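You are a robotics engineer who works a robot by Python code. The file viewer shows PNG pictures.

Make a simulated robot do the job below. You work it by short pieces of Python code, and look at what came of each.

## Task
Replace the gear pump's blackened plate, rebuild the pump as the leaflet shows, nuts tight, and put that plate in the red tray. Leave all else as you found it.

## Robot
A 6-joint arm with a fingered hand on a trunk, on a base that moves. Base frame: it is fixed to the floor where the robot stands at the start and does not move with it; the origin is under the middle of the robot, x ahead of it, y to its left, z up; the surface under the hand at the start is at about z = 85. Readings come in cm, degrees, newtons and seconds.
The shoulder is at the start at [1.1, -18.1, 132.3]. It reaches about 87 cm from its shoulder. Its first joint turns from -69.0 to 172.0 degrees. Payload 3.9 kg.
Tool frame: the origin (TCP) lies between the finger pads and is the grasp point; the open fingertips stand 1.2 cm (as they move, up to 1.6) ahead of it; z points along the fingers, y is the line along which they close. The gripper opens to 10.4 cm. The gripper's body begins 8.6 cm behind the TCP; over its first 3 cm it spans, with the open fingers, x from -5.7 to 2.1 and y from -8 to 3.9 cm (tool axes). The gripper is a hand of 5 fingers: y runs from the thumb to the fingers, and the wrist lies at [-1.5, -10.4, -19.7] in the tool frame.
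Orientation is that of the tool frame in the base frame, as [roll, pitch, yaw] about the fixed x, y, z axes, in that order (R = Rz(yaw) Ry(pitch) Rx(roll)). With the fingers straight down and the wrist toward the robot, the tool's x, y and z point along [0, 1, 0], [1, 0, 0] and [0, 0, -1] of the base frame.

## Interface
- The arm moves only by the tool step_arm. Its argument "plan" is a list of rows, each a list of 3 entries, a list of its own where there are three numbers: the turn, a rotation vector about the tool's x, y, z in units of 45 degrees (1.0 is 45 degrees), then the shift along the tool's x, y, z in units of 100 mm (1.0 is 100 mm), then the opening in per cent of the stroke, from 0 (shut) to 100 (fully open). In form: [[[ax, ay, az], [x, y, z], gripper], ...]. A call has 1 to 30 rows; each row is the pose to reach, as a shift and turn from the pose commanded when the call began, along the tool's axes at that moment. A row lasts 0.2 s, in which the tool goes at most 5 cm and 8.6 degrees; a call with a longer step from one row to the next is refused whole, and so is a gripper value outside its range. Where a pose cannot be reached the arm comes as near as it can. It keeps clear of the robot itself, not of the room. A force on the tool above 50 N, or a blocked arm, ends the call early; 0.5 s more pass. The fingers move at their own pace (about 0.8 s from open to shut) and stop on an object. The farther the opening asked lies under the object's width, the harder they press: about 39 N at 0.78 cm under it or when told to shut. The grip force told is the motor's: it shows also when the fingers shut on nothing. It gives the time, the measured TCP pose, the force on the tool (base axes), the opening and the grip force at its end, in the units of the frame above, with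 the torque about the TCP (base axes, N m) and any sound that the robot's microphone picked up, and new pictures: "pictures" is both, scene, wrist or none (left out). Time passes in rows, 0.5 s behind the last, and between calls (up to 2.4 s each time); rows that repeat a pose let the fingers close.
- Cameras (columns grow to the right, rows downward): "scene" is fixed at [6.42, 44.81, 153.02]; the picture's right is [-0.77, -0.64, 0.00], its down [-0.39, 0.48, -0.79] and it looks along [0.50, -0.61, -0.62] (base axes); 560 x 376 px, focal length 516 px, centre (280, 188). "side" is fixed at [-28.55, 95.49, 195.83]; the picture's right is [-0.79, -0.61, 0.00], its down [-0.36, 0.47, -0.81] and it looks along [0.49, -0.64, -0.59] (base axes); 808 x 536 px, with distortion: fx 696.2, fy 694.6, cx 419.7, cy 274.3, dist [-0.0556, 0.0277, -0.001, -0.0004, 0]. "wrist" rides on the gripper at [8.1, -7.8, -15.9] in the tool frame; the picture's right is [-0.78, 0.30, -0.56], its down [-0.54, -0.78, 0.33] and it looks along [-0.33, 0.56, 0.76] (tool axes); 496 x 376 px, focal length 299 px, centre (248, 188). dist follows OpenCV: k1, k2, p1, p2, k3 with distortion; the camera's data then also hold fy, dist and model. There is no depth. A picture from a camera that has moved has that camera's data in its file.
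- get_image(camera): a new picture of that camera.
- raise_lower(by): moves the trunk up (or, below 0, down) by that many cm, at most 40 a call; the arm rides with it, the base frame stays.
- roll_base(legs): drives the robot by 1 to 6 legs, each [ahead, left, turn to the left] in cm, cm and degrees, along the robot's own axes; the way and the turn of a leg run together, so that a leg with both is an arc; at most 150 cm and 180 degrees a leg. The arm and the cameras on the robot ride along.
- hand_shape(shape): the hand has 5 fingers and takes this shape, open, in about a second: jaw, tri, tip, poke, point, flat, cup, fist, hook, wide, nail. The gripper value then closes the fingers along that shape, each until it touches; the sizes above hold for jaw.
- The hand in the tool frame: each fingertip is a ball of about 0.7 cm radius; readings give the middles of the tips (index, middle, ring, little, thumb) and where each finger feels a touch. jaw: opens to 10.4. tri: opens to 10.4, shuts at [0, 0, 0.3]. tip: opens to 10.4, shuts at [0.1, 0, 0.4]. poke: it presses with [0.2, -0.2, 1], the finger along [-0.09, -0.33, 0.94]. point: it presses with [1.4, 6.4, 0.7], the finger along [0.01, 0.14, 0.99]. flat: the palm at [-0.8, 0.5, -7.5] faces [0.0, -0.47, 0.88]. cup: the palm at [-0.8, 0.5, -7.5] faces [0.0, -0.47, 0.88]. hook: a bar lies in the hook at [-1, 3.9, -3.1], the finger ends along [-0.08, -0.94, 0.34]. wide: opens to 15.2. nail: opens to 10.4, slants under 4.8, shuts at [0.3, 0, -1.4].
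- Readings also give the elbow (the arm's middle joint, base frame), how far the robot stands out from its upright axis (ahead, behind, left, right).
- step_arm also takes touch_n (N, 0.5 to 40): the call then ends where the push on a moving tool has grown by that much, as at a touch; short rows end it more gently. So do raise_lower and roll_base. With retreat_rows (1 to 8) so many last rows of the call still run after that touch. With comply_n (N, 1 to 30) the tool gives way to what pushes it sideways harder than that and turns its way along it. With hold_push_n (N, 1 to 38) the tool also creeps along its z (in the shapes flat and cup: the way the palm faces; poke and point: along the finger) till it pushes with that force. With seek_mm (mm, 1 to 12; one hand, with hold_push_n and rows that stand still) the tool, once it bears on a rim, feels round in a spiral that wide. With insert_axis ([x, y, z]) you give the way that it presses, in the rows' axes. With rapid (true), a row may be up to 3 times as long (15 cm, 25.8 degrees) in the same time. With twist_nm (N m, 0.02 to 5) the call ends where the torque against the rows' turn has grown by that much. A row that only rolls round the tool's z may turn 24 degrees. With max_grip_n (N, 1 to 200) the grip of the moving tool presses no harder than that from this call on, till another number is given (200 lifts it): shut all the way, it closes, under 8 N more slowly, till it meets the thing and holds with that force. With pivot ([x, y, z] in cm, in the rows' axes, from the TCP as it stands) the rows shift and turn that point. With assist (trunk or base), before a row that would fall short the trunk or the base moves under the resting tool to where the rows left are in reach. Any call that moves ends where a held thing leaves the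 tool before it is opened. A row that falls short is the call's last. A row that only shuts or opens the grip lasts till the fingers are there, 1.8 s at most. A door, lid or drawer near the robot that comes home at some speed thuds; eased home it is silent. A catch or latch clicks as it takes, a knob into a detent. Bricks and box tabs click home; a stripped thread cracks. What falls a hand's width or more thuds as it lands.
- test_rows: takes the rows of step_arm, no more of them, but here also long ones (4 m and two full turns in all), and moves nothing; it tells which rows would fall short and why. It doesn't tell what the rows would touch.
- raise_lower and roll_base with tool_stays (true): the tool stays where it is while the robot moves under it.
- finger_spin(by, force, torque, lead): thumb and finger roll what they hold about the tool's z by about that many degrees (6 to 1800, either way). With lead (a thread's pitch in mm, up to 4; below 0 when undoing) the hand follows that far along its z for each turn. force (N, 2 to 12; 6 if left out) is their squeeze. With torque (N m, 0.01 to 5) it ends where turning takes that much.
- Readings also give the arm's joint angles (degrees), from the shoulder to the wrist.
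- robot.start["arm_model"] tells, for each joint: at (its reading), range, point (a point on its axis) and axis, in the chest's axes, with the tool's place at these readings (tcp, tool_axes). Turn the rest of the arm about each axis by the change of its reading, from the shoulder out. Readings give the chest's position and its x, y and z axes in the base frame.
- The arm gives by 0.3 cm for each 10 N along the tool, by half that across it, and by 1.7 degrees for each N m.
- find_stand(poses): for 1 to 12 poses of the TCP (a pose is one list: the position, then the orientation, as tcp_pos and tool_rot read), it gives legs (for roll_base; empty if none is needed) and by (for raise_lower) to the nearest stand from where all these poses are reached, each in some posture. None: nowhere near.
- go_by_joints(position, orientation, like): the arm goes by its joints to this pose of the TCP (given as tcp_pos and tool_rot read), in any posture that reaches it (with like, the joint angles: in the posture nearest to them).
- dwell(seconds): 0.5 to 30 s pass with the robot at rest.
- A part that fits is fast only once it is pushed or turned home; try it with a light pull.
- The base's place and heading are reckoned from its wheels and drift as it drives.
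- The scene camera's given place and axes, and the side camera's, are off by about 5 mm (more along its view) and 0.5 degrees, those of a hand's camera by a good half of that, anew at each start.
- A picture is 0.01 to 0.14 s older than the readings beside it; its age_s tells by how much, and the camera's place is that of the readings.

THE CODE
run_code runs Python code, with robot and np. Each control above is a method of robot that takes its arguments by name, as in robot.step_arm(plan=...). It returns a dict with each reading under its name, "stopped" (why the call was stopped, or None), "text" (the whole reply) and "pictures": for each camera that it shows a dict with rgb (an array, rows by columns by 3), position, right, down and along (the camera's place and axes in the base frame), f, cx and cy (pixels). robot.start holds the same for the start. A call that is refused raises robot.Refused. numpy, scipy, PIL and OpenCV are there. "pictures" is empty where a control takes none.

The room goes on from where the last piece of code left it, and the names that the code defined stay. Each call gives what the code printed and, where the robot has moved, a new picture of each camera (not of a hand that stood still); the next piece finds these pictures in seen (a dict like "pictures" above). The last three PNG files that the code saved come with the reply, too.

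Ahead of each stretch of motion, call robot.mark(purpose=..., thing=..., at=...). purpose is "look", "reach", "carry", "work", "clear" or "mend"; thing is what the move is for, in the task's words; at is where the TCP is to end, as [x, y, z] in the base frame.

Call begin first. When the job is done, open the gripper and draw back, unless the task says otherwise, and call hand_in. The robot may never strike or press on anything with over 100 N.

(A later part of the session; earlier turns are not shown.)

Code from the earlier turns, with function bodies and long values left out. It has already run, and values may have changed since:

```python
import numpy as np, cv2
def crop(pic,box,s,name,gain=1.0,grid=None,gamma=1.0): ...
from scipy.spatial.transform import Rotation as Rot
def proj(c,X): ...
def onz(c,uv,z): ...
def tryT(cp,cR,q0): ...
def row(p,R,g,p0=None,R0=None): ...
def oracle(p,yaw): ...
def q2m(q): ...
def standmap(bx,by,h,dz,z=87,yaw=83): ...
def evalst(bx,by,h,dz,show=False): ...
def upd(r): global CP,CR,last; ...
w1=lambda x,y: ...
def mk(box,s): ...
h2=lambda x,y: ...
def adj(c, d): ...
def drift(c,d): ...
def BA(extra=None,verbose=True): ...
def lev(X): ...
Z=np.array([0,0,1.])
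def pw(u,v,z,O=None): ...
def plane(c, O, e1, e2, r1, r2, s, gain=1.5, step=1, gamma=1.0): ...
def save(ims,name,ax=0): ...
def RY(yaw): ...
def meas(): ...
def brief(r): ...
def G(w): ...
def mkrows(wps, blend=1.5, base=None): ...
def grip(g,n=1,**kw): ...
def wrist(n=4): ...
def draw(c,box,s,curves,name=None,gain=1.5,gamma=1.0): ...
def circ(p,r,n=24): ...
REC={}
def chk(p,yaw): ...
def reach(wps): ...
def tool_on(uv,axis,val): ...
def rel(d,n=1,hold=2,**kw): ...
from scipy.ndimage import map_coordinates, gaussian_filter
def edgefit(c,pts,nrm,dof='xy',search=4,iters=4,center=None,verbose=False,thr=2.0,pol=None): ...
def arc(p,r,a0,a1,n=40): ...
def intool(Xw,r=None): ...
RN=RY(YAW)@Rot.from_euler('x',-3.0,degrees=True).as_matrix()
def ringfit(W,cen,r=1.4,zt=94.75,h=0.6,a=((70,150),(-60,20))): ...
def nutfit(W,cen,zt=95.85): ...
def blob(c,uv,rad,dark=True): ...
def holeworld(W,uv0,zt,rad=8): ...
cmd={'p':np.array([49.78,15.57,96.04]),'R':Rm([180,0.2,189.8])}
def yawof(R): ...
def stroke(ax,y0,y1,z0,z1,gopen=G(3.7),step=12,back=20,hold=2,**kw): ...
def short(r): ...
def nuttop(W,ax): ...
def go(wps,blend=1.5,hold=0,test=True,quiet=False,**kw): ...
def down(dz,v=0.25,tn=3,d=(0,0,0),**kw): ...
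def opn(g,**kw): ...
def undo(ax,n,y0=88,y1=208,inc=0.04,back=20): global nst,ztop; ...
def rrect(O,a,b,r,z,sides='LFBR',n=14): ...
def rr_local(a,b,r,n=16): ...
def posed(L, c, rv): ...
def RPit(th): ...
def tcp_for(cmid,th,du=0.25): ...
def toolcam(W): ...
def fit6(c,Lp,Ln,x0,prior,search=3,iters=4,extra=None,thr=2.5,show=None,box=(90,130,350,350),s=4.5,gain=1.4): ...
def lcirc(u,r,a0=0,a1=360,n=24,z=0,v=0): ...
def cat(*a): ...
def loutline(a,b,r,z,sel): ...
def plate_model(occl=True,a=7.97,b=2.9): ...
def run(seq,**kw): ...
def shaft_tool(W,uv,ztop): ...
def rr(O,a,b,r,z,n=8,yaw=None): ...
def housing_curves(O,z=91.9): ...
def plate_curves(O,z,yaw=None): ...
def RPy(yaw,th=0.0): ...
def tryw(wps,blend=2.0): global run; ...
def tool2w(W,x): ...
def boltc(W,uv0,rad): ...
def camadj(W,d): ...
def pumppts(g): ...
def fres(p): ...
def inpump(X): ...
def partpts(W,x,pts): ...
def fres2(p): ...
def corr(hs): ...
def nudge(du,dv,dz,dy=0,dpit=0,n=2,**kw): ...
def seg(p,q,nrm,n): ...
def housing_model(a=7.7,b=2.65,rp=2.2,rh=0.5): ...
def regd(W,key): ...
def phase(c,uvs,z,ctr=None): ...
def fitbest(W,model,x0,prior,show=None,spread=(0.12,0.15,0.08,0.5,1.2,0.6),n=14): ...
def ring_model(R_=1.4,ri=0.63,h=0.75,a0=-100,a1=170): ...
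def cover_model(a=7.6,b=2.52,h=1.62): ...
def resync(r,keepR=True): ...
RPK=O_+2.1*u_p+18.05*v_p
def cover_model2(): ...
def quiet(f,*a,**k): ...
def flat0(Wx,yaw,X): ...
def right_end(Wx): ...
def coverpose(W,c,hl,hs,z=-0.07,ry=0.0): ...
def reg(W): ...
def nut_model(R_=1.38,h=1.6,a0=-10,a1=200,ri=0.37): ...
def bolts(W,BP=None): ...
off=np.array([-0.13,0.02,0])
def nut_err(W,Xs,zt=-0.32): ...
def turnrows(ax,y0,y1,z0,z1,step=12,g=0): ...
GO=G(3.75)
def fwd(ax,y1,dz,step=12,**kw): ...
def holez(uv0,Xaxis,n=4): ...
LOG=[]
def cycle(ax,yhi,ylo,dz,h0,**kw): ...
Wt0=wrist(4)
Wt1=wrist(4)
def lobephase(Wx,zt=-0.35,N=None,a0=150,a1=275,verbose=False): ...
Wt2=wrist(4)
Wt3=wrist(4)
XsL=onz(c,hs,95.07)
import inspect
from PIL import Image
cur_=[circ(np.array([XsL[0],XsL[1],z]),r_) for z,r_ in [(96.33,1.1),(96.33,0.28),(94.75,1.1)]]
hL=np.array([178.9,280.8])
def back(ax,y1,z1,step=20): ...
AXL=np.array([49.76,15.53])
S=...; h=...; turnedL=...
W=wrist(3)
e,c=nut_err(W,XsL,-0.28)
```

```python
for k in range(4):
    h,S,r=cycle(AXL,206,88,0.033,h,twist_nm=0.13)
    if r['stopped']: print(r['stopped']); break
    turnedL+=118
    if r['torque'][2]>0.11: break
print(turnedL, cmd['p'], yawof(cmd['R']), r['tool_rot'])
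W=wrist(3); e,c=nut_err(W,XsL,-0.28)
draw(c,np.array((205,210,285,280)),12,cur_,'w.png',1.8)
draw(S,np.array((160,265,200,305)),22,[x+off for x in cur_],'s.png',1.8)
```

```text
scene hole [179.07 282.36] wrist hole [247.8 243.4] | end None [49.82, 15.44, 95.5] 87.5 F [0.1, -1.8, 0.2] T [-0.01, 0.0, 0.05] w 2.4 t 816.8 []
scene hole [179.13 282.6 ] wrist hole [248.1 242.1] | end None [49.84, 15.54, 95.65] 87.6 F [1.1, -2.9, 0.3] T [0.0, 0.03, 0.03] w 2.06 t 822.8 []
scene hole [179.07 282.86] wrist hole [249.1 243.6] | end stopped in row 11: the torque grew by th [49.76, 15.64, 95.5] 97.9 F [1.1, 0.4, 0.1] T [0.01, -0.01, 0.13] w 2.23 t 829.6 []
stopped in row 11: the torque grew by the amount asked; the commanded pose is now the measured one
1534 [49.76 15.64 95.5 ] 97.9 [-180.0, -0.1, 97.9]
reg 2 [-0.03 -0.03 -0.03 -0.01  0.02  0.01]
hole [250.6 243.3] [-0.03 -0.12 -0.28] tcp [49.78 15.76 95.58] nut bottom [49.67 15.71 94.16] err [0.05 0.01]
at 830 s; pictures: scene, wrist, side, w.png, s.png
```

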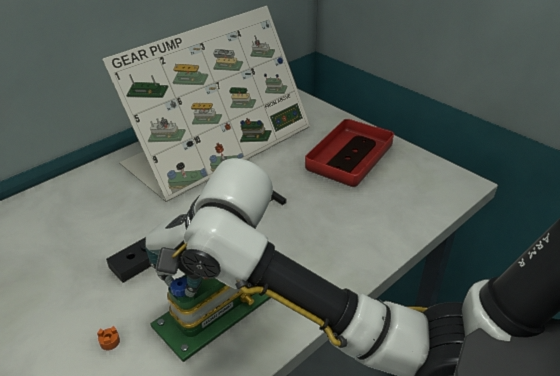

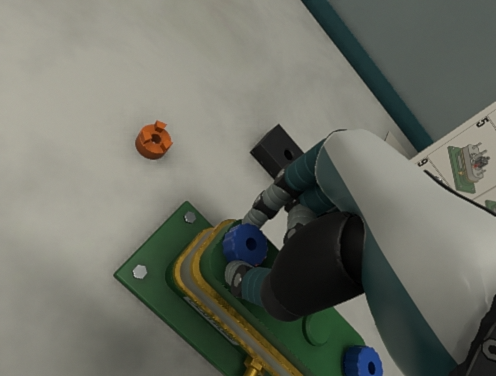

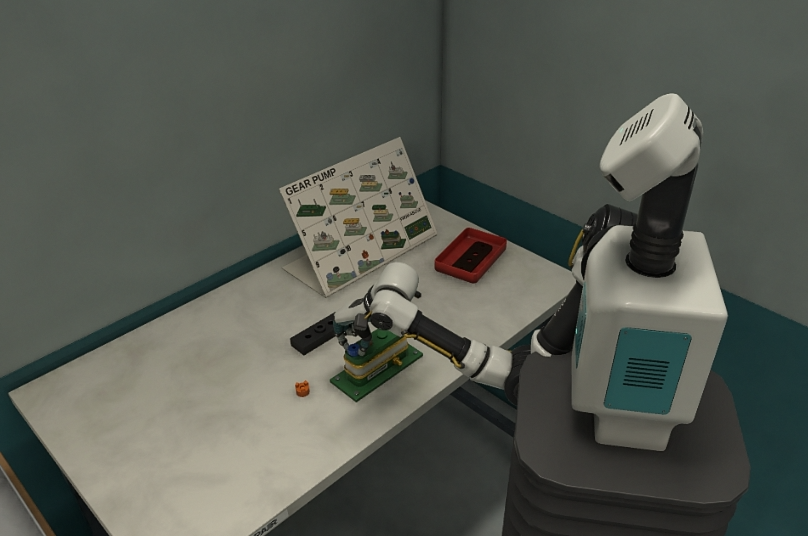

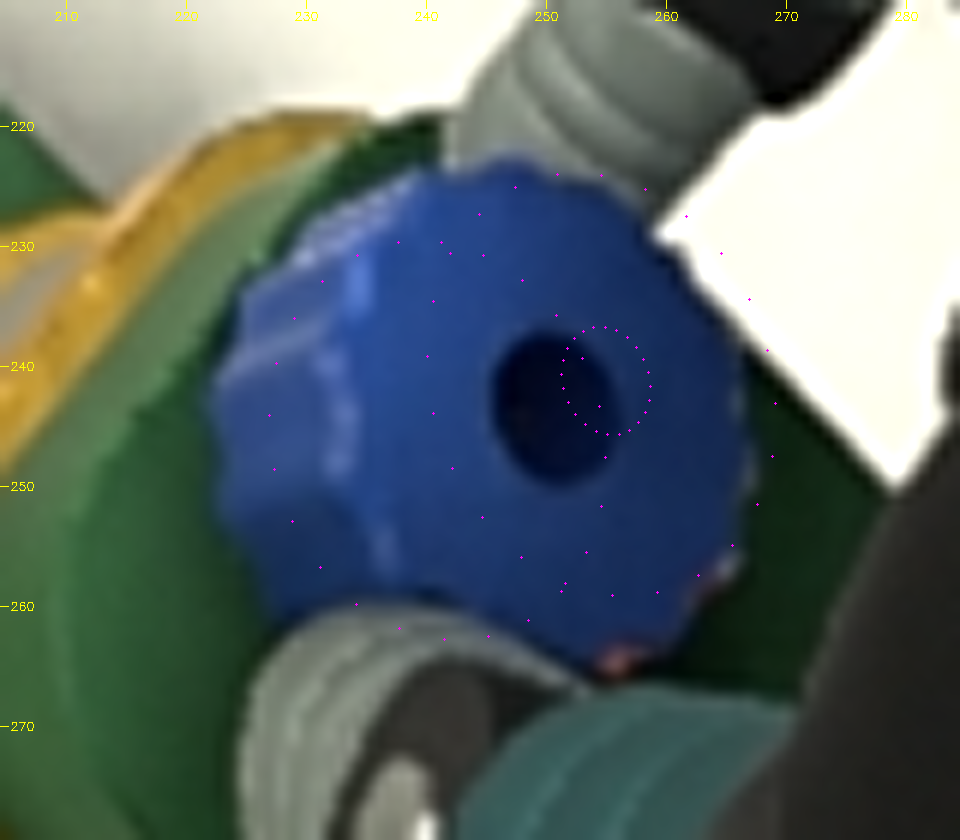

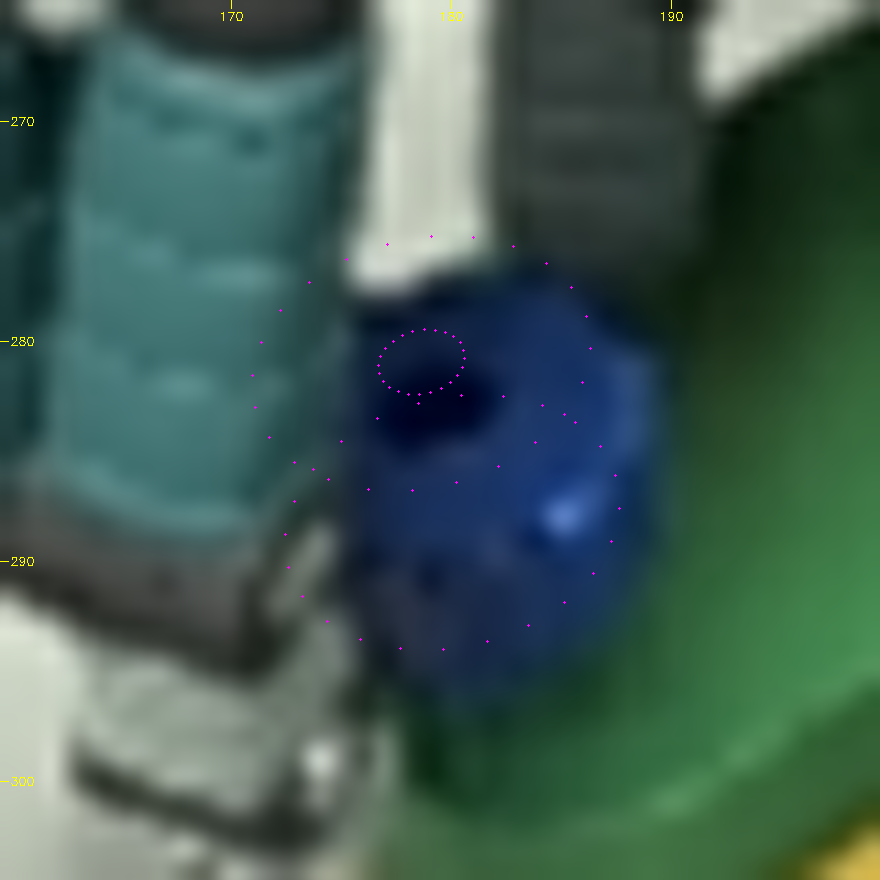

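```python
z0=cmd['p'][2]
seq=turnrows(AXL,97.9,55,z0,z0,3,0)
t=robot.test_rows(plan=[row(p,R,g,cmd['p'],cmd['R']) for p,R,g in seq])['text']; print(t)
print(last['joints'] if 'joints' in last else last.keys())
print(last['text'])
print(LOG[-20:])
```

```text
would fall short: row 8, 9, 10, 11, 12, 13, 14, 15 (row 8: the arm would meet the robot's body; short by 0.0 cm and 4.0 degrees; another posture of the arm reaches the last pose; with assist the robot looks for a place from which the rows are in reach)
fingertips at the last pose, as now bent (base frame): [[51.1, 14.6, 95.0], [49.0, 15.1, 101.2], [48.0, 13.7, 101.9], [47.2, 12.8, 102.4], [48.1, 16.5, 95.1]]
dict_keys(['stopped', 'text', 't', 'tcp_pos', 'tool_rot', 'ft_force', 'torque', 'grip_width', 'grip_force', 'shape', 'fingertips', 'touch', 'joint angles', 'elbow', "joints allow a turn about the tool's z of", 'trunk travel left (down, up)', 'robot x, y, heading', 'stands out', 'chest position', 'chest axes', 'stopped in row 11', 'pictures'])
t: 829.6
tcp_pos: [49.76, 15.64, 95.5]
tool_rot: [-180.0, -0.1, 97.9]
ft_force: [1.1, 0.4, 0.1]
torque: [0.01, -0.01, 0.13]
grip_width: 2.23
grip_force: 8.3
shape: tip
fingertips: [[0.02, 1.74, 0.41], [-0.88, -0.29, -5.81], [-2.48, -0.36, -6.51], [-3.74, -0.57, -7.04], [-0.07, -1.88, 0.32]]
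touch: [[0.04, 1.19, 0.48], -, -, -, [-0.03, -1.43, 0.25]]
joint angles: [16.0, -4.7, 0.0, 104.7, -16.2, -84.9, 15.7]
elbow: [12.71, 5.99, 101.56]
joints allow a turn about the tool's z of: [10.0, -110.0]
trunk travel left (down, up): [-42.7, 3.1]
robot x, y, heading: [-5.82, 14.09, 27.5]
stands out: [54.7, 31.5, 28.9, 30.8]
chest position: [-8.23, 12.21, 132.37]
chest axes: [[0.8869, 0.4619, -0.0041], [-0.4619, 0.8869, 0.0023], [0.0047, -0.0001, 1.0]]
stopped in row 11: the torque grew by the amount asked; the commanded pose is now the measured one
[(array([245.44, 239.34]), array([251.34, 242.4 ]), [-0.05, 0.01, 0.02], 35.6), (array([245.23, 239.45]), array([250.92, 242.31]), [0.03, 0.0, 0.03], 35.7), (array([245.43, 239.92]), array([250.49, 242.68]), [0.03, 0.0, -0.03], 35.7), (array([244.51, 239.78]), array([250.1 , 242.13]), [-0.01, 0.02, 0.0], 35.9), (array([245.42, 240.29]), array([249.03, 241.43]), [0.0, 0.03, 0.01], 36.0), (array([245.19, 240.58]), array([249.13, 242.13]), [0.02, -0.03, 0.04], 35.7), (array([245.18, 240.79]), array([249.26, 242.67]), [0.0, -0.04, 0.16], 50.0), (array([178.72, 280.76]), array([248.5 , 244.88]), [0.01, -0.05, 0.04], 87.4), (array([178.65, 280.99]), array([248.82, 244.84]), [-0.02, -0.01, -0.01], 87.7), (array([178.64, 281.31]), array([248.64, 242.21]), [-0.02, -0.02, 0.0], 87.4), (array([178.68, 281.45]), array([248.24, 242.72]), [0.0, -0.01, 0.01], 87.6), (array([178.69, 281.42]), array([247.29, 242.17]), [-0.02, -0.01, 0.01], 87.3), (array([178.81, 281.67]), array([248.28, 242.88]), [0.03, 0.0, 0.01], 87.4), (array([179.05, 281.81]), array([247.85, 244.22]), [0.02, -0.02, 0.05], 87.3), (array([178.98, 282.04]), array([246.75, 241.69]), [-0.01, -0.04, 0.04], 87.6), (array([178.9 , 282.16]), array([248.55, 242.04]), [-0.04, -0.06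, 0.05], 87.5), (array([179.18, 282.26]), array([248.47, 242.36]), [-0.02, 0.0, 0.02], 87.7), (array([179.07, 282.36]), array([247.8 , 243.37]), [-0.01, 0.0, 0.05], 87.5), (array([179.13, 282.6 ]), array([248.15, 242.05]), [0.0, 0.03, 0.03], 87.6), (array([179.07, 282.86]), array([249.14, 243.62]), [0.01, -0.01, 0.13], 97.9)]
at 830 s; pictures: scene, wrist, side
```

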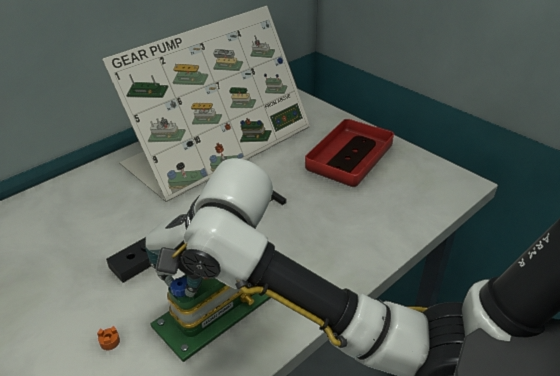

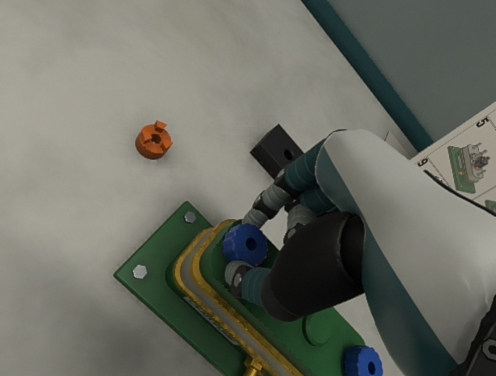

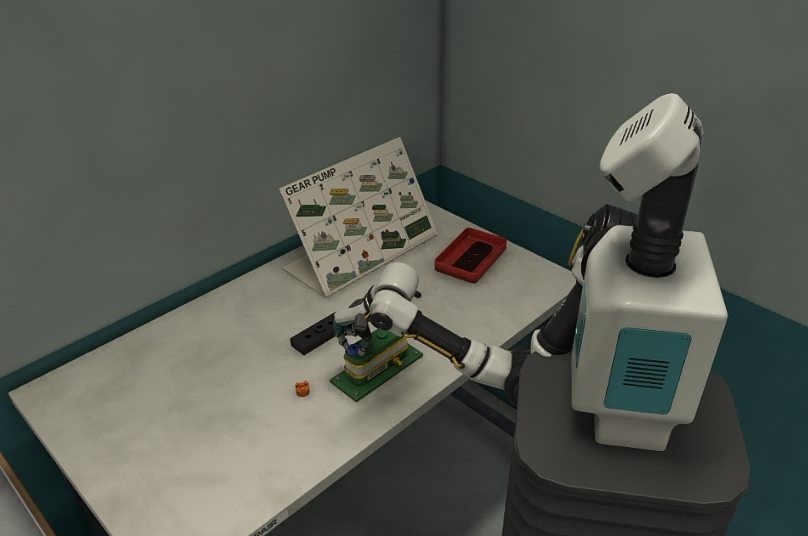

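```python
cmd['p'][:2]=AXL; cmd['R']=RY(97.9)
r=back(AXL,166,95.52); short(r)
hh,S=holez(h,None,6); print(hh)
W0=wrist(3); ph0=lobephase(W0); print(ph0)
r=run([(cmd['p'].copy(),cmd['R'].copy(),0)],max_grip_n=14); short(r)
seq=turnrows(AXL,166,91,95.52,95.5,3,0)
r=run(seq,twist_nm=0.33); short(r); print(r['text'])
W=wrist(3); print(lobephase(W))
crop(W,(205,210,285,280),12,'w.png',1.8)
```

```text
t 831.8 None [49.71, 15.65, 95.51] [180.0, 0.0, 165.6] F [1.1, -0.6, 0.9] T [0.05, -0.04, -0.05] w 3.92 0.0 {}
[178.99 282.76]
(np.float64(14.616531288572816), np.float64(0.9834687114271653))
t 833.3 None [49.76, 15.67, 95.52] [-180.0, -0.1, 165.4] F [0.2, -0.06, 0.02] T [0.0, -0.01, -0.01] w 2.5 8.9 {}
t 841.0 stopped in row 18: the torque grew by the amount asked; the commanded pose is now the measured one [49.79, 15.59, 95.54] [179.9, -0.2, 114.8] F [0.5, -0.2, 0.0] T [0.01, -0.02, 0.27] w 2.07 14.0 {}
t: 841.0
tcp_pos: [49.79, 15.59, 95.54]
tool_rot: [179.9, -0.2, 114.8]
ft_force: [0.5, -0.2, 0.0]
torque: [0.01, -0.02, 0.27]
grip_width: 2.07
grip_force: 14.0
shape: tip
fingertips: [[0.1, 1.58, 0.39], [-0.95, -0.29, -5.9], [-2.59, -0.44, -6.6], [-3.67, -0.56, -7.02], [0.0, -1.89, 0.36]]
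touch: [[0.03, 1.17, 0.43], -, -, -, [0.08, -1.51, 0.17]]
joint angles: [15.2, 1.6, 0.0, 107.8, -0.1, -85.6, 2.9]
elbow: [13.9, 2.64, 101.25]
joints allow a turn about the tool's z of: [30.0, -90.0]
trunk travel left (down, up): [-42.7, 3.1]
robot x, y, heading: [-5.82, 14.09, 27.5]
stands out: [54.6, 31.5, 28.9, 30.6]
chest position: [-8.42, 12.47, 132.32]
chest axes: [[0.8869, 0.4619, -0.0042], [-0.4619, 0.8869, 0.0022], [0.0047, 0.0, 1.0]]
stopped in row 18: the torque grew by the amount asked; the commanded pose is now the measured one
(np.float64(0.4157646223847564), np.float64(-5.615764622384752))
at 841 s; pictures: scene, wrist, side, w.png
```

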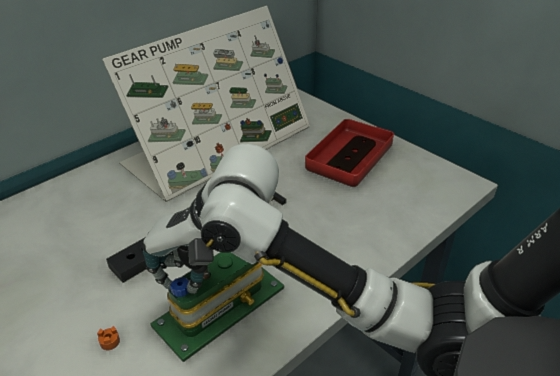

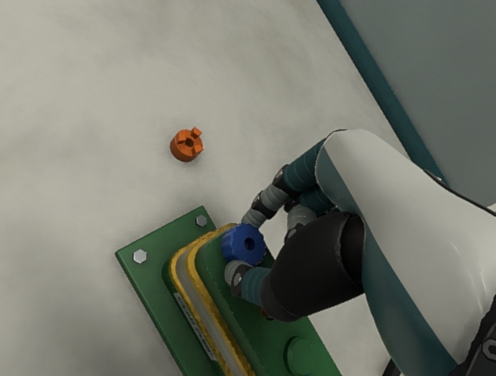

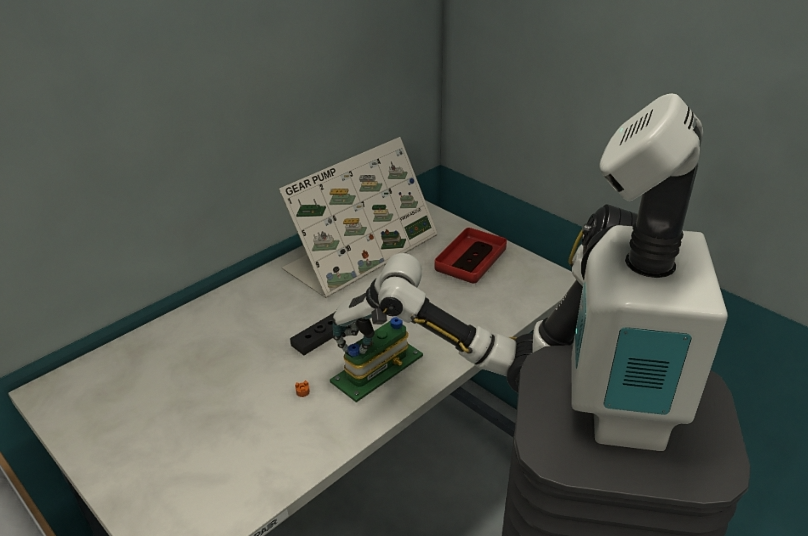

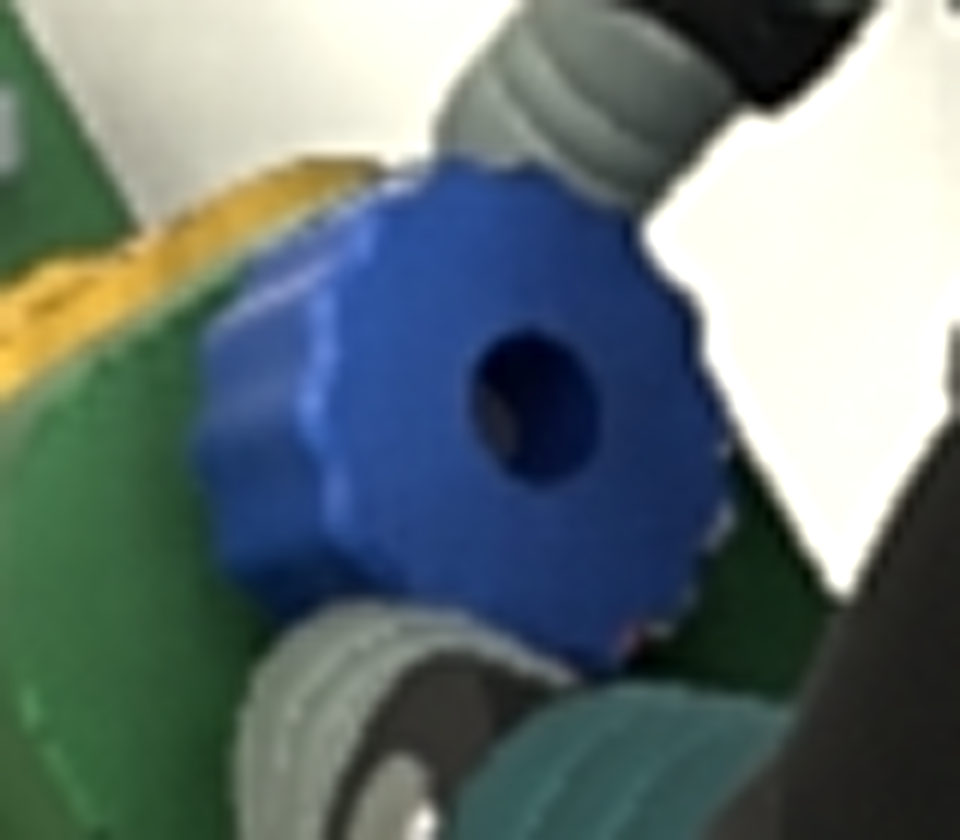

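```python
r=robot.dwell(seconds=0.6); print(r['text'][:400])
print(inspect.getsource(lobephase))
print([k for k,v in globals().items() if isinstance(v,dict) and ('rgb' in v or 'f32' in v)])
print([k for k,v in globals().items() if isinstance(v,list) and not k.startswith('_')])
```

```text
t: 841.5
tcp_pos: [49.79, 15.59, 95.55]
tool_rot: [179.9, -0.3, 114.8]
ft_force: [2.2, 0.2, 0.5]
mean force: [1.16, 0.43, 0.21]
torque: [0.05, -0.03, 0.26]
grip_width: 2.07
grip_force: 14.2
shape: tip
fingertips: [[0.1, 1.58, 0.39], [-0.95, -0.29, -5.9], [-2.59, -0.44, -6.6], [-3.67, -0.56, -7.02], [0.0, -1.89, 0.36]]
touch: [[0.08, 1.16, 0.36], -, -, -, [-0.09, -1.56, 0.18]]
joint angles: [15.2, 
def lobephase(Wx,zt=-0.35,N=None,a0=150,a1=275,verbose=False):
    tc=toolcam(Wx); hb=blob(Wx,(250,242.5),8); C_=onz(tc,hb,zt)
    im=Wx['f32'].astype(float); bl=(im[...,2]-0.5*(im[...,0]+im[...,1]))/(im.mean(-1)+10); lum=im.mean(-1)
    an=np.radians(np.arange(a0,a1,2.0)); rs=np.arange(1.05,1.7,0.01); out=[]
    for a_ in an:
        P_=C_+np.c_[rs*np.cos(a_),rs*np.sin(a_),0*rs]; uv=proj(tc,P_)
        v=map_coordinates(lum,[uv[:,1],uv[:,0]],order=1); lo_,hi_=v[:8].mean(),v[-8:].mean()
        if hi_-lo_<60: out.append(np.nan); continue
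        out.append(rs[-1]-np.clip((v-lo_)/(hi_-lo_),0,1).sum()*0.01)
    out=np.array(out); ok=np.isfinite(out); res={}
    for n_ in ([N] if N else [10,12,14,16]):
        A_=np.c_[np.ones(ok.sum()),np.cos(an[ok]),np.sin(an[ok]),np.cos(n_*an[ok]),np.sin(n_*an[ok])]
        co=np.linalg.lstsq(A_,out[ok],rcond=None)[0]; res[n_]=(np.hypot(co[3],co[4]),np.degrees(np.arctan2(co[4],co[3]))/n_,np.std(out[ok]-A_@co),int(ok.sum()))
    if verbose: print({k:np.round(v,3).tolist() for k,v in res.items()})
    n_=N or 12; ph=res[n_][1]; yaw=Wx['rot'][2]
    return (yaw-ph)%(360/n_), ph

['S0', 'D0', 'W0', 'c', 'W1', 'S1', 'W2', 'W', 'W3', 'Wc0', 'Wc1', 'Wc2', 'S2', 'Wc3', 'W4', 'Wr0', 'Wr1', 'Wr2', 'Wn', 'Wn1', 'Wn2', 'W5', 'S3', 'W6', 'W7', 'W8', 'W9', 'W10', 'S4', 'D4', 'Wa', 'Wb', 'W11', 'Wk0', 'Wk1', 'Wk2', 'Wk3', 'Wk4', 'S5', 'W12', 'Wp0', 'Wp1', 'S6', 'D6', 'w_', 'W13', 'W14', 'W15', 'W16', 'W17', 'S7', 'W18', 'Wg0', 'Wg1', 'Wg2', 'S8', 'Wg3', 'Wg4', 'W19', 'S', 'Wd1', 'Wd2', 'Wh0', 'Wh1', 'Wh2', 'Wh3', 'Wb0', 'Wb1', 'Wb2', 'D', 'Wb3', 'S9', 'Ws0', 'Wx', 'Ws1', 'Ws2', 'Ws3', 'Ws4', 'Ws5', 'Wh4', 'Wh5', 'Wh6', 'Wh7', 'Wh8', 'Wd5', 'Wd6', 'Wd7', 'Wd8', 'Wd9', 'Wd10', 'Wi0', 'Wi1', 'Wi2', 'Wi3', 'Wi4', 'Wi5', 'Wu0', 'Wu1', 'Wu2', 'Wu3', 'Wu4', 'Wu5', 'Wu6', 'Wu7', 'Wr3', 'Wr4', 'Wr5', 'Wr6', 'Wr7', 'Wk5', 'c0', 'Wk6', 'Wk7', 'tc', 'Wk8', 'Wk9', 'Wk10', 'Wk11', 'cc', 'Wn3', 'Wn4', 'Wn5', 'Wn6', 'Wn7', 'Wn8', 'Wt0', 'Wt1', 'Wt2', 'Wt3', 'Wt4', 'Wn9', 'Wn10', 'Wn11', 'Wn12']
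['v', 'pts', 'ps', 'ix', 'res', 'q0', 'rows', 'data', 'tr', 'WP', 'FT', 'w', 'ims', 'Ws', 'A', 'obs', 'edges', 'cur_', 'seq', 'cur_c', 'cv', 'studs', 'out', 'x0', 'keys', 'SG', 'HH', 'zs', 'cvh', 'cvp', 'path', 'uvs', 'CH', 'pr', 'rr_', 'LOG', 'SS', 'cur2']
at 842 s; pictures: scene, wrist, side
```

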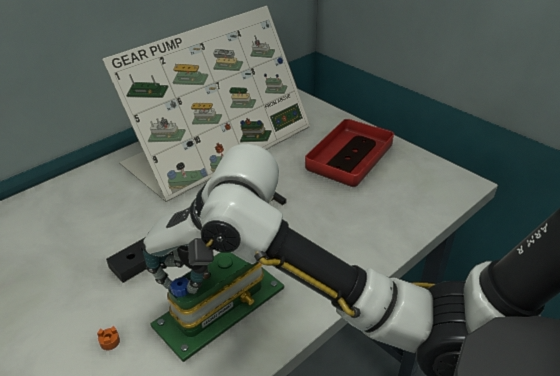

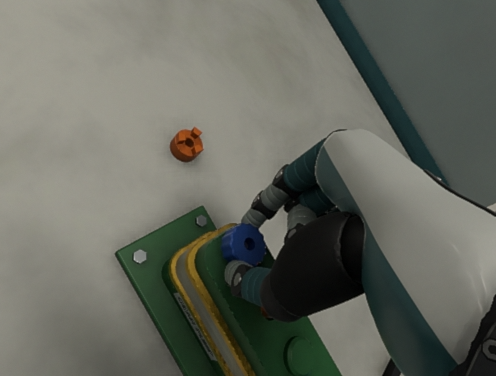

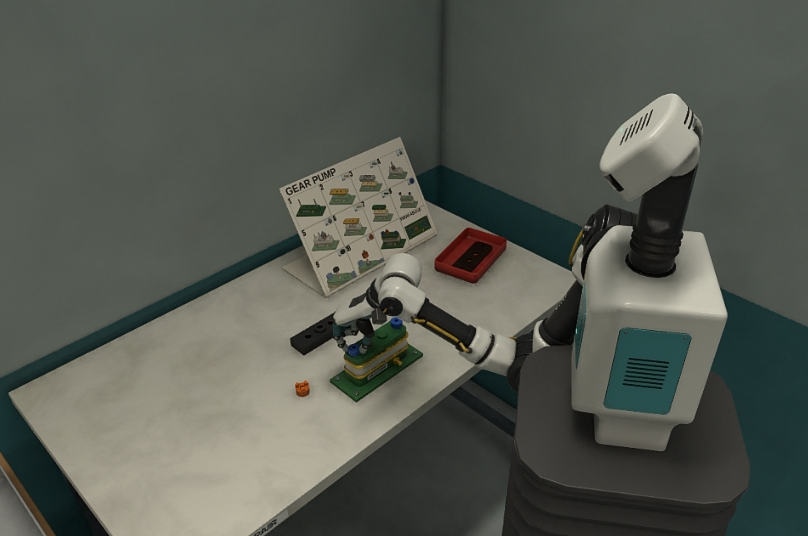

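```python
W=wrist(6)
for Wx in [W0,W]:
    print(Wx['rot'], lobephase(Wx,N=14,a0=140,a1=240,verbose=True))
def unwrap(Wx,zt=-0.3,R_=1.7,s=180):
    tc=toolcam(Wx); hb=blob(Wx,(250,242.5),8); C_=onz(tc,hb,zt)
    Rt=Rot.from_euler('xyz',Wx['rot'],degrees=True).as_matrix()
    g=np.linspace(-R_,R_,int(2*R_*s)); X,Y=np.meshgrid(g,-g)
    P=np.c_[X.ravel(),Y.ravel(),0*X.ravel()]@Rt; P[:,2]=0
    uv=proj(tc,C_+P); im=Wx['f32'].astype(float)
    o=np.stack([map_coordinates(im[...,k],[uv[:,1],uv[:,0]],order=3).reshape(X.shape) for k in range(3)],-1)
    return np.clip(o*1.8,0,255).astype(np.uint8)
Image.fromarray(np.concatenate([unwrap(W0),unwrap(W)],1)).save('u.png')
```

```text
{14: [0.045, 1.356, 0.022, 36.0]}
[180.0, 0.0, 165.6] (np.float64(9.958282050833148), np.float64(1.3560036634525423))
{14: [0.013, -6.369, 0.008, 16.0]}
[179.9, -0.2, 114.8] (np.float64(18.31168259537779), np.float64(-6.368825452520647))
at 842 s; pictures: u.png
```

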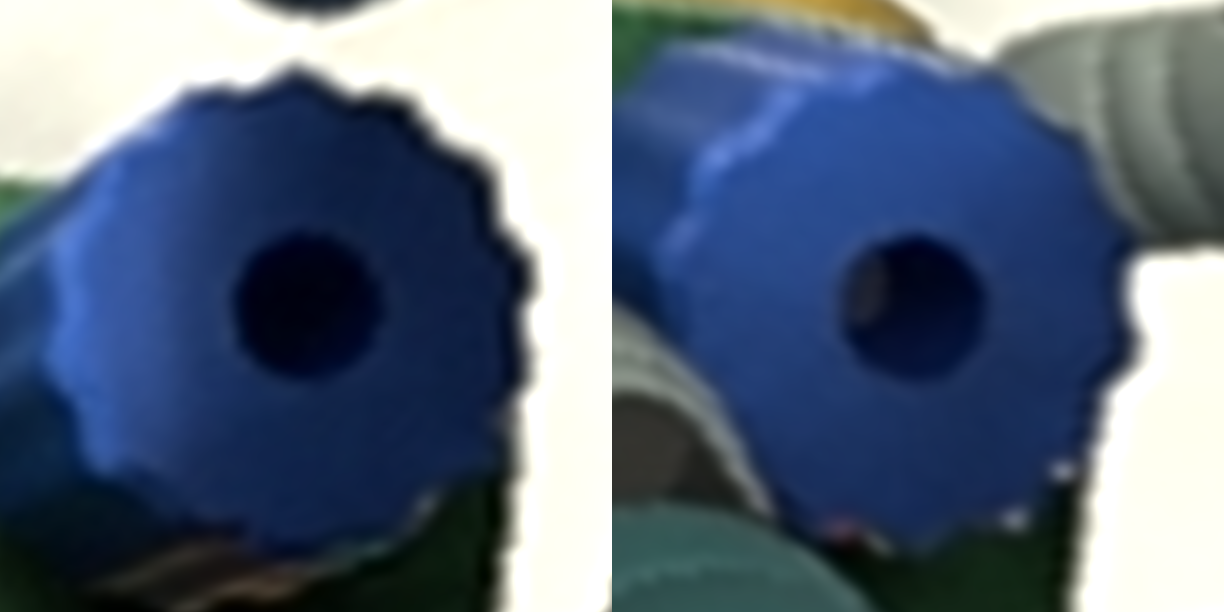

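```python
import linecache
ks=[k for k in linecache.cache if k.startswith('code')]
for Wx in [Wt0,Wt1,Wt2,Wt3]: print(Wx['rot'], np.round(lobephase(Wx,N=14,a0=140,a1=240),1))
Wl1=W
cmd['p'][:2]=AXL+np.array([0.02,0.04]); cmd['R']=RY(114.8); z0=cmd['p'][2]
seq=turnrows(cmd['p'],114.8,92,z0,z0,2.5,0)
r=run(seq,twist_nm=0.1,max_grip_n=16); short(r); print(r['fingertips'],r['touch']); print(r['text'].split('\n')[-2:])
Wl2=wrist(5)
Image.fromarray(np.concatenate([unwrap(Wl1),unwrap(Wl2)],1)).save('u.png')
```

```text
[179.9, 0.2, 50.0] [22.   2.3]
[-180.0, 0.1, 35.0] [12.5 -3.2]
[179.8, 0.0, 99.6] [10.2 12.3]
[-179.9, -0.1, 65.5] [ 25.6 -11.5]
t 842.7 stopped in row 4: the torque grew by the amount asked; the commanded pose is now the measured one [49.78, 15.6, 95.51] [179.8, -0.4, 110.8] F [-0.3, 0.7, -0.8] T [0.05, -0.01, 0.28] w 2.22 16.5 {}
[[0.13, 1.61, 0.26], [-0.95, -0.29, -5.9], [-2.59, -0.44, -6.6], [-3.67, -0.56, -7.02], [-0.17, -1.89, 0.29]] [[-0.06, 1.34, 0.36], None, None, None, [-0.04, -1.56, 0.26]]
['chest axes: [[0.8869, 0.462, -0.0042], [-0.4619, 0.8869, 0.0022], [0.0047, 0.0, 1.0]]', 'stopped in row 4: the torque grew by the amount asked; the commanded pose is now the measured one']
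at 843 s; pictures: scene, wrist, side, u.png
```

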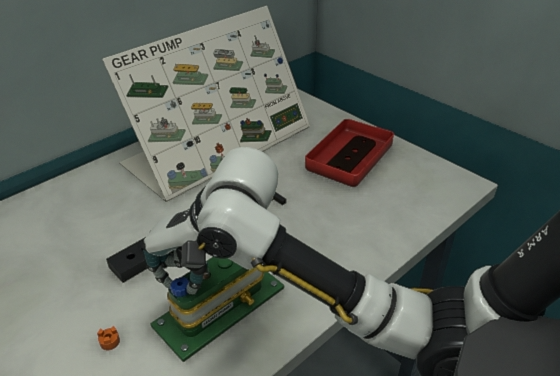

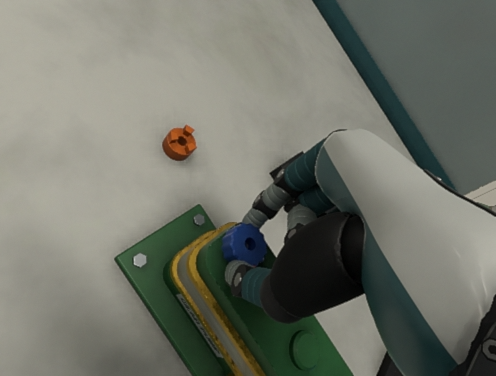

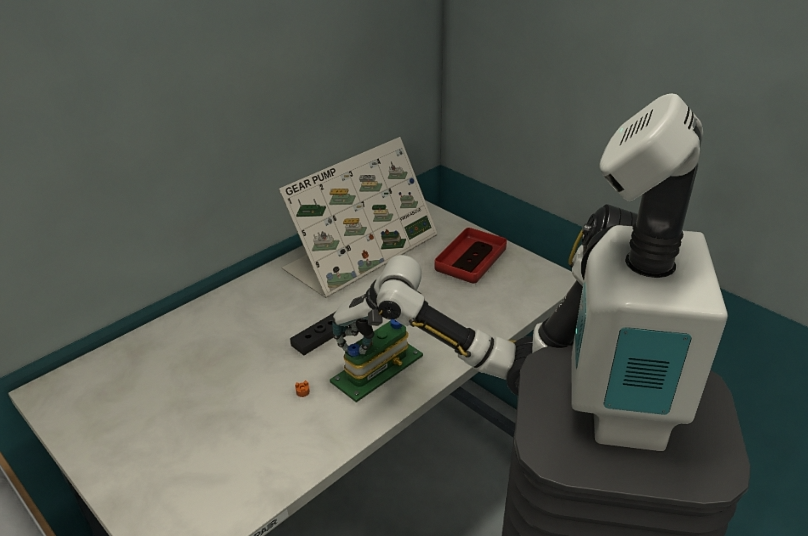

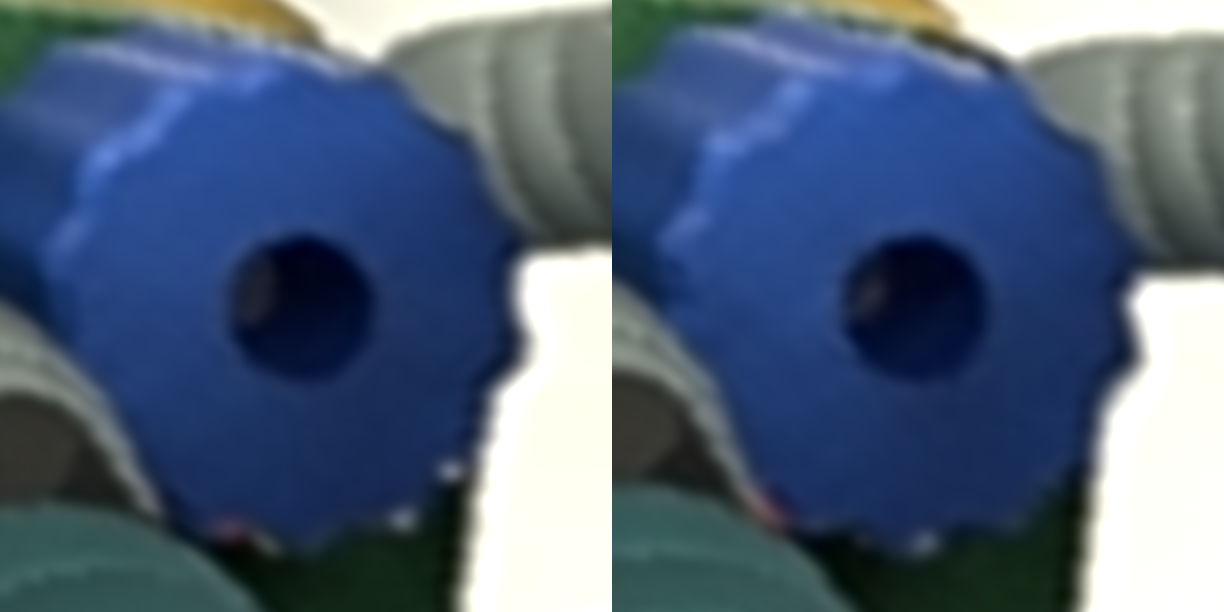

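```python
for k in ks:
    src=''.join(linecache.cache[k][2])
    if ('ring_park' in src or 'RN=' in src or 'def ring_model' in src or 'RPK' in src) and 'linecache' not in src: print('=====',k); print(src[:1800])
print(RN, Rot.from_matrix(RN).as_euler('xyz',degrees=True))
print({k:(v if not isinstance(v,dict) else '...') for k,v in REC['ring_park'].items()} if isinstance(REC['ring_park'],dict) else [x if not isinstance(x,dict) else '...' for x in REC['ring_park']])
```

```text
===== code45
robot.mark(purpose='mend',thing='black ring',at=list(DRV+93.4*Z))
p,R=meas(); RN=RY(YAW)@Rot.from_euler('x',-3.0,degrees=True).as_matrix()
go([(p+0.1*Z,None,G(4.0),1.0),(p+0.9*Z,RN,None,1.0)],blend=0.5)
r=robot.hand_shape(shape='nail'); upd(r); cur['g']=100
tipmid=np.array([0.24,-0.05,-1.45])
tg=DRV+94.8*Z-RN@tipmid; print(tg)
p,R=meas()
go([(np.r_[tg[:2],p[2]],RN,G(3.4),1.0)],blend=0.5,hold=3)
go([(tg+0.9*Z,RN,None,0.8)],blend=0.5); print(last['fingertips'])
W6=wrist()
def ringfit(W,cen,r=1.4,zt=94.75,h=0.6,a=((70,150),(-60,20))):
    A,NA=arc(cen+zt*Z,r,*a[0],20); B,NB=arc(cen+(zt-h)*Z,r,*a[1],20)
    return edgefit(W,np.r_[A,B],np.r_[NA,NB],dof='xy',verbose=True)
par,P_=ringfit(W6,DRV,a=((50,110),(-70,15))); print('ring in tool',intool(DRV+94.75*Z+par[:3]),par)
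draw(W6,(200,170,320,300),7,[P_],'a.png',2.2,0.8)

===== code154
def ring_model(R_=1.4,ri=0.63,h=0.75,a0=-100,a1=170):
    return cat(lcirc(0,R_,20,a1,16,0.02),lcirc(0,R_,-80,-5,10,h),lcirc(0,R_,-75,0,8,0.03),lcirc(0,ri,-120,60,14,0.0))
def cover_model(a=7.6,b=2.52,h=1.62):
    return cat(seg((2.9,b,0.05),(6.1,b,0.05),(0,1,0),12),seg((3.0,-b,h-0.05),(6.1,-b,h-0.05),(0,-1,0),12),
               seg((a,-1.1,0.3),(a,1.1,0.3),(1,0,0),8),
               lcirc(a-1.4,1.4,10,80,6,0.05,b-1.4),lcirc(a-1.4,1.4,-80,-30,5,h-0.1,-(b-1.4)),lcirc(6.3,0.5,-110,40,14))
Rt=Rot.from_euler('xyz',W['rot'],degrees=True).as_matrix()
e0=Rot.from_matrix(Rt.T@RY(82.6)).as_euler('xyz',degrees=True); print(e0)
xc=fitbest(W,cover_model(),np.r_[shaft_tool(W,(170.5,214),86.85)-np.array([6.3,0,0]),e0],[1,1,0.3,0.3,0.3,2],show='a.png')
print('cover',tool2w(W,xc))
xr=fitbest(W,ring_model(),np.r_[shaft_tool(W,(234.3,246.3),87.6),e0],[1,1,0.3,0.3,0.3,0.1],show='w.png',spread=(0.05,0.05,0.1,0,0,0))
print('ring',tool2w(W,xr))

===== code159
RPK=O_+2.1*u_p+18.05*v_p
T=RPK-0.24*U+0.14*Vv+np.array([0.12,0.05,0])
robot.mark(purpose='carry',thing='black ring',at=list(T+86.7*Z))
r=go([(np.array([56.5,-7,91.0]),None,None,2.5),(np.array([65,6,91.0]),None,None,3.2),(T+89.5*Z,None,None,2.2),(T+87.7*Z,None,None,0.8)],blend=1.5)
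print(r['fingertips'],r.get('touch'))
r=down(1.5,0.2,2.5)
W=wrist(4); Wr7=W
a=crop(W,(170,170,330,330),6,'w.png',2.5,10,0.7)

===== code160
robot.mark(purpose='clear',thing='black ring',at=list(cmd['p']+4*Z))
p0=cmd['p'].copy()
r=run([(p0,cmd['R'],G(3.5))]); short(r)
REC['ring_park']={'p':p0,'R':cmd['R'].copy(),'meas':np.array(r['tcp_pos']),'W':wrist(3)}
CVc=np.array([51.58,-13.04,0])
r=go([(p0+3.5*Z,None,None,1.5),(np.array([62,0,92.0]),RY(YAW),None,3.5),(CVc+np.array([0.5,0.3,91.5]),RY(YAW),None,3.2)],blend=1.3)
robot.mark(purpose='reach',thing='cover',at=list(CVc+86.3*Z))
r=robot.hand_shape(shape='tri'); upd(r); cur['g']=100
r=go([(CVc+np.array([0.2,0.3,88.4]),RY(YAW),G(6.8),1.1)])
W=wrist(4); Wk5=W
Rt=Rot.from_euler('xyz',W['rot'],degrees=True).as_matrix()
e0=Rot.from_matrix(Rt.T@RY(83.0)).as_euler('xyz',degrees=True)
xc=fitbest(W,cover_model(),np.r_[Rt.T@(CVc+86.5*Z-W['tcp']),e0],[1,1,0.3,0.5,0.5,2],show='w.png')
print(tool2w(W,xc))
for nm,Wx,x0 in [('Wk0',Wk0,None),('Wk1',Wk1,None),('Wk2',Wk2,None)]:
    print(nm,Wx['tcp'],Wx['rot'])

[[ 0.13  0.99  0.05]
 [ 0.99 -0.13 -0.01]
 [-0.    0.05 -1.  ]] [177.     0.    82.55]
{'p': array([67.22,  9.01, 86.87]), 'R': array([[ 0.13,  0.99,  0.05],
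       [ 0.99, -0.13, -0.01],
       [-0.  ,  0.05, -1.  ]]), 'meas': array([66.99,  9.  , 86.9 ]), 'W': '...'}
at 843 s; pictures: none, as the robot has not moved
```

```python
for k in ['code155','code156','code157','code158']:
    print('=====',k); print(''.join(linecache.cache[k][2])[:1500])
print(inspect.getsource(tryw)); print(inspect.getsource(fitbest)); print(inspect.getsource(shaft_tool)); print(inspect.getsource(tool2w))
Wp=REC['ring_park']['W']; print(Wp['tcp'],Wp['rot'])
Rt=Rot.from_euler('xyz',Wp['rot'],degrees=True).as_matrix()
e0=Rot.from_matrix(Rt.T@RY(82.6)).as_euler('xyz',degrees=True)
crop(Wp,(170,170,330,330),6,'w.png',2.5,10,0.7)
```

```text
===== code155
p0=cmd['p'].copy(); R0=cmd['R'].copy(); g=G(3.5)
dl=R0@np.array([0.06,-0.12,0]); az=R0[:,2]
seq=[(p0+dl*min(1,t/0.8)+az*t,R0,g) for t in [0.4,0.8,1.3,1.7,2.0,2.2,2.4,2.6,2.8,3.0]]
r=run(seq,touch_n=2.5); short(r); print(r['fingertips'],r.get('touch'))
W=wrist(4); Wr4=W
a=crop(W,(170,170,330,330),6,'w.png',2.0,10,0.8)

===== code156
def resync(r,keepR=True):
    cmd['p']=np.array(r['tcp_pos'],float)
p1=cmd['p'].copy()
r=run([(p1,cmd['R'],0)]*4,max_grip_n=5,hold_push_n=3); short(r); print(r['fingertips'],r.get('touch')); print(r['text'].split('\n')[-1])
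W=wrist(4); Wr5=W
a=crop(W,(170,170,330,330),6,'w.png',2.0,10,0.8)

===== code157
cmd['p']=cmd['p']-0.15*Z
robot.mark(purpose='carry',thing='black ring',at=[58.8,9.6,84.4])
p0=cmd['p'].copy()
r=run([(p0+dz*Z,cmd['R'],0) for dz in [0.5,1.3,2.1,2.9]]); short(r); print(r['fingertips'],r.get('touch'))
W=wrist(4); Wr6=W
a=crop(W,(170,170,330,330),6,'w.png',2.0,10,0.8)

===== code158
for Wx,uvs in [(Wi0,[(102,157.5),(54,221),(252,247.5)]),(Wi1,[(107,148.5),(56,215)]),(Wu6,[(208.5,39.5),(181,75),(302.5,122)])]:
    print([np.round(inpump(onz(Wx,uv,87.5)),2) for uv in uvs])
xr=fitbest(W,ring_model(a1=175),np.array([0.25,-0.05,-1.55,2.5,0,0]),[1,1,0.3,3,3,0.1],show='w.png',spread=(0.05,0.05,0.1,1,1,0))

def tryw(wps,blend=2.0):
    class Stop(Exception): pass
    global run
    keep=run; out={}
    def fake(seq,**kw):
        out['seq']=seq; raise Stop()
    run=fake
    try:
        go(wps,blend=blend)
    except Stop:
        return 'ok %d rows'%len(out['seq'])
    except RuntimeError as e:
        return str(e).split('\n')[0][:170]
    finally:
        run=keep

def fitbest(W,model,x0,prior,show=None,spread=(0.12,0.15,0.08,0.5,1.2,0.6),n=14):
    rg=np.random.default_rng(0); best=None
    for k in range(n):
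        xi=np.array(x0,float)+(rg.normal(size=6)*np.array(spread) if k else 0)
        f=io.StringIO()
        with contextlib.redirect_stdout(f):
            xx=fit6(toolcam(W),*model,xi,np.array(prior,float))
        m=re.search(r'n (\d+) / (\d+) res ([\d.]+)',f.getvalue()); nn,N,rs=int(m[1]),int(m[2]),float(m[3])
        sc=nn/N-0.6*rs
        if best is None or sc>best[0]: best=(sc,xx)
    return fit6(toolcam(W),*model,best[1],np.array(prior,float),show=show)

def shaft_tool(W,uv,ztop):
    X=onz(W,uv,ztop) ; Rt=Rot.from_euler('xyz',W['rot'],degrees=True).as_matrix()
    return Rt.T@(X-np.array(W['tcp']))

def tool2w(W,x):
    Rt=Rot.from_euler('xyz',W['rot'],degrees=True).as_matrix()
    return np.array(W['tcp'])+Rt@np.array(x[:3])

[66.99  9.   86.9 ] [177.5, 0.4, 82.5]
at 843 s; pictures: w.png
```

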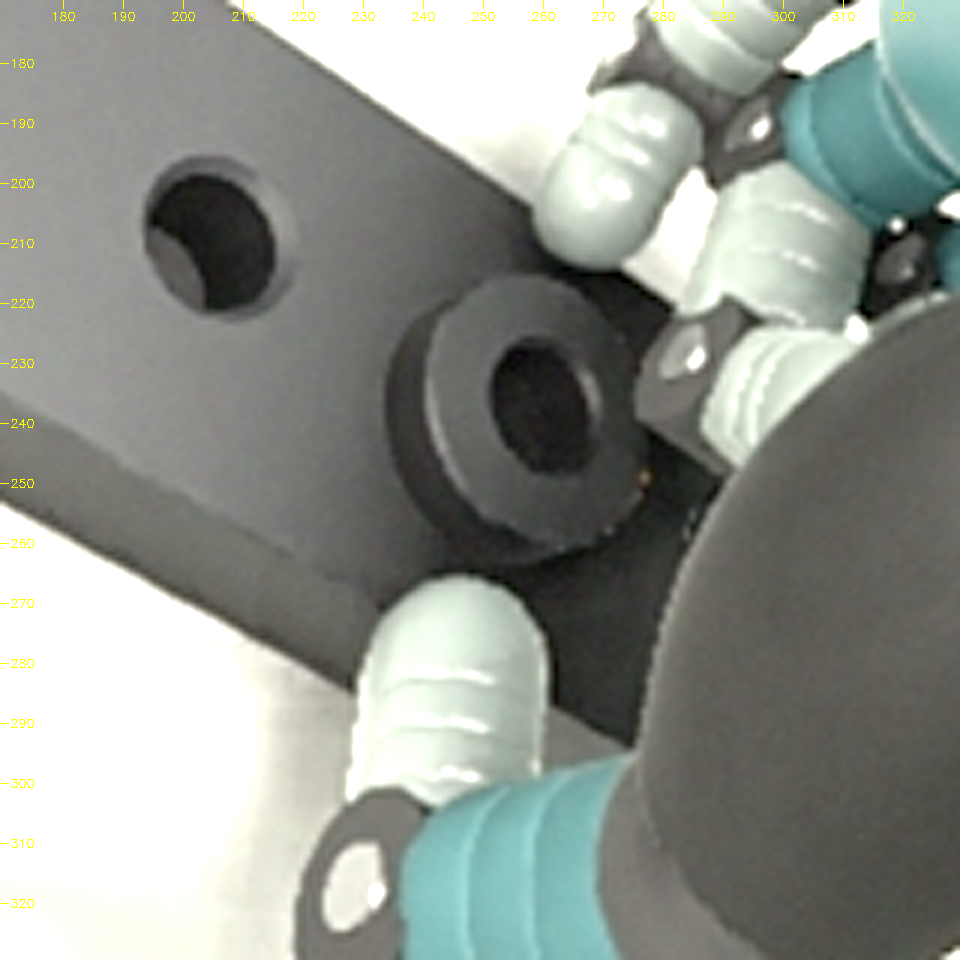

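```python
xr0=fitbest(Wp,ring_model(),np.r_[shaft_tool(Wp,(259.7,237),88.3),e0],[1,1,0.3,0.3,0.3,0.1],show='a.png',spread=(0.05,0.05,0.1,0,0,0))
print(xr0, tool2w(Wp,xr0), RPK)
cmd['R']=RY(110.8); p0=cmd['p'].copy()
PR=np.array([67.1,9.0,86.87]); az=RN[:,2]
wps=[(p0+3.6*Z,None,None,1.6),(np.array([58.5,12.5,98.0]),RY(95),None,3.2),(PR-4.2*az,RN,None,3.0)]
print(tryw(wps,1.5))
```

```text
fit6 [ 0.2  -0.11 -1.58  2.3   0.41 -0.08] sd [0.04 0.05 0.09 0.33 0.29 0.1 ] n 45 / 48 res 0.13
[ 0.2  -0.11 -1.58  2.3   0.41 -0.08] [66.84  9.23 88.47] [66.99  9.22  0.  ]
ok 11 rows
at 843 s; pictures: scene, wrist, side, a.png
```

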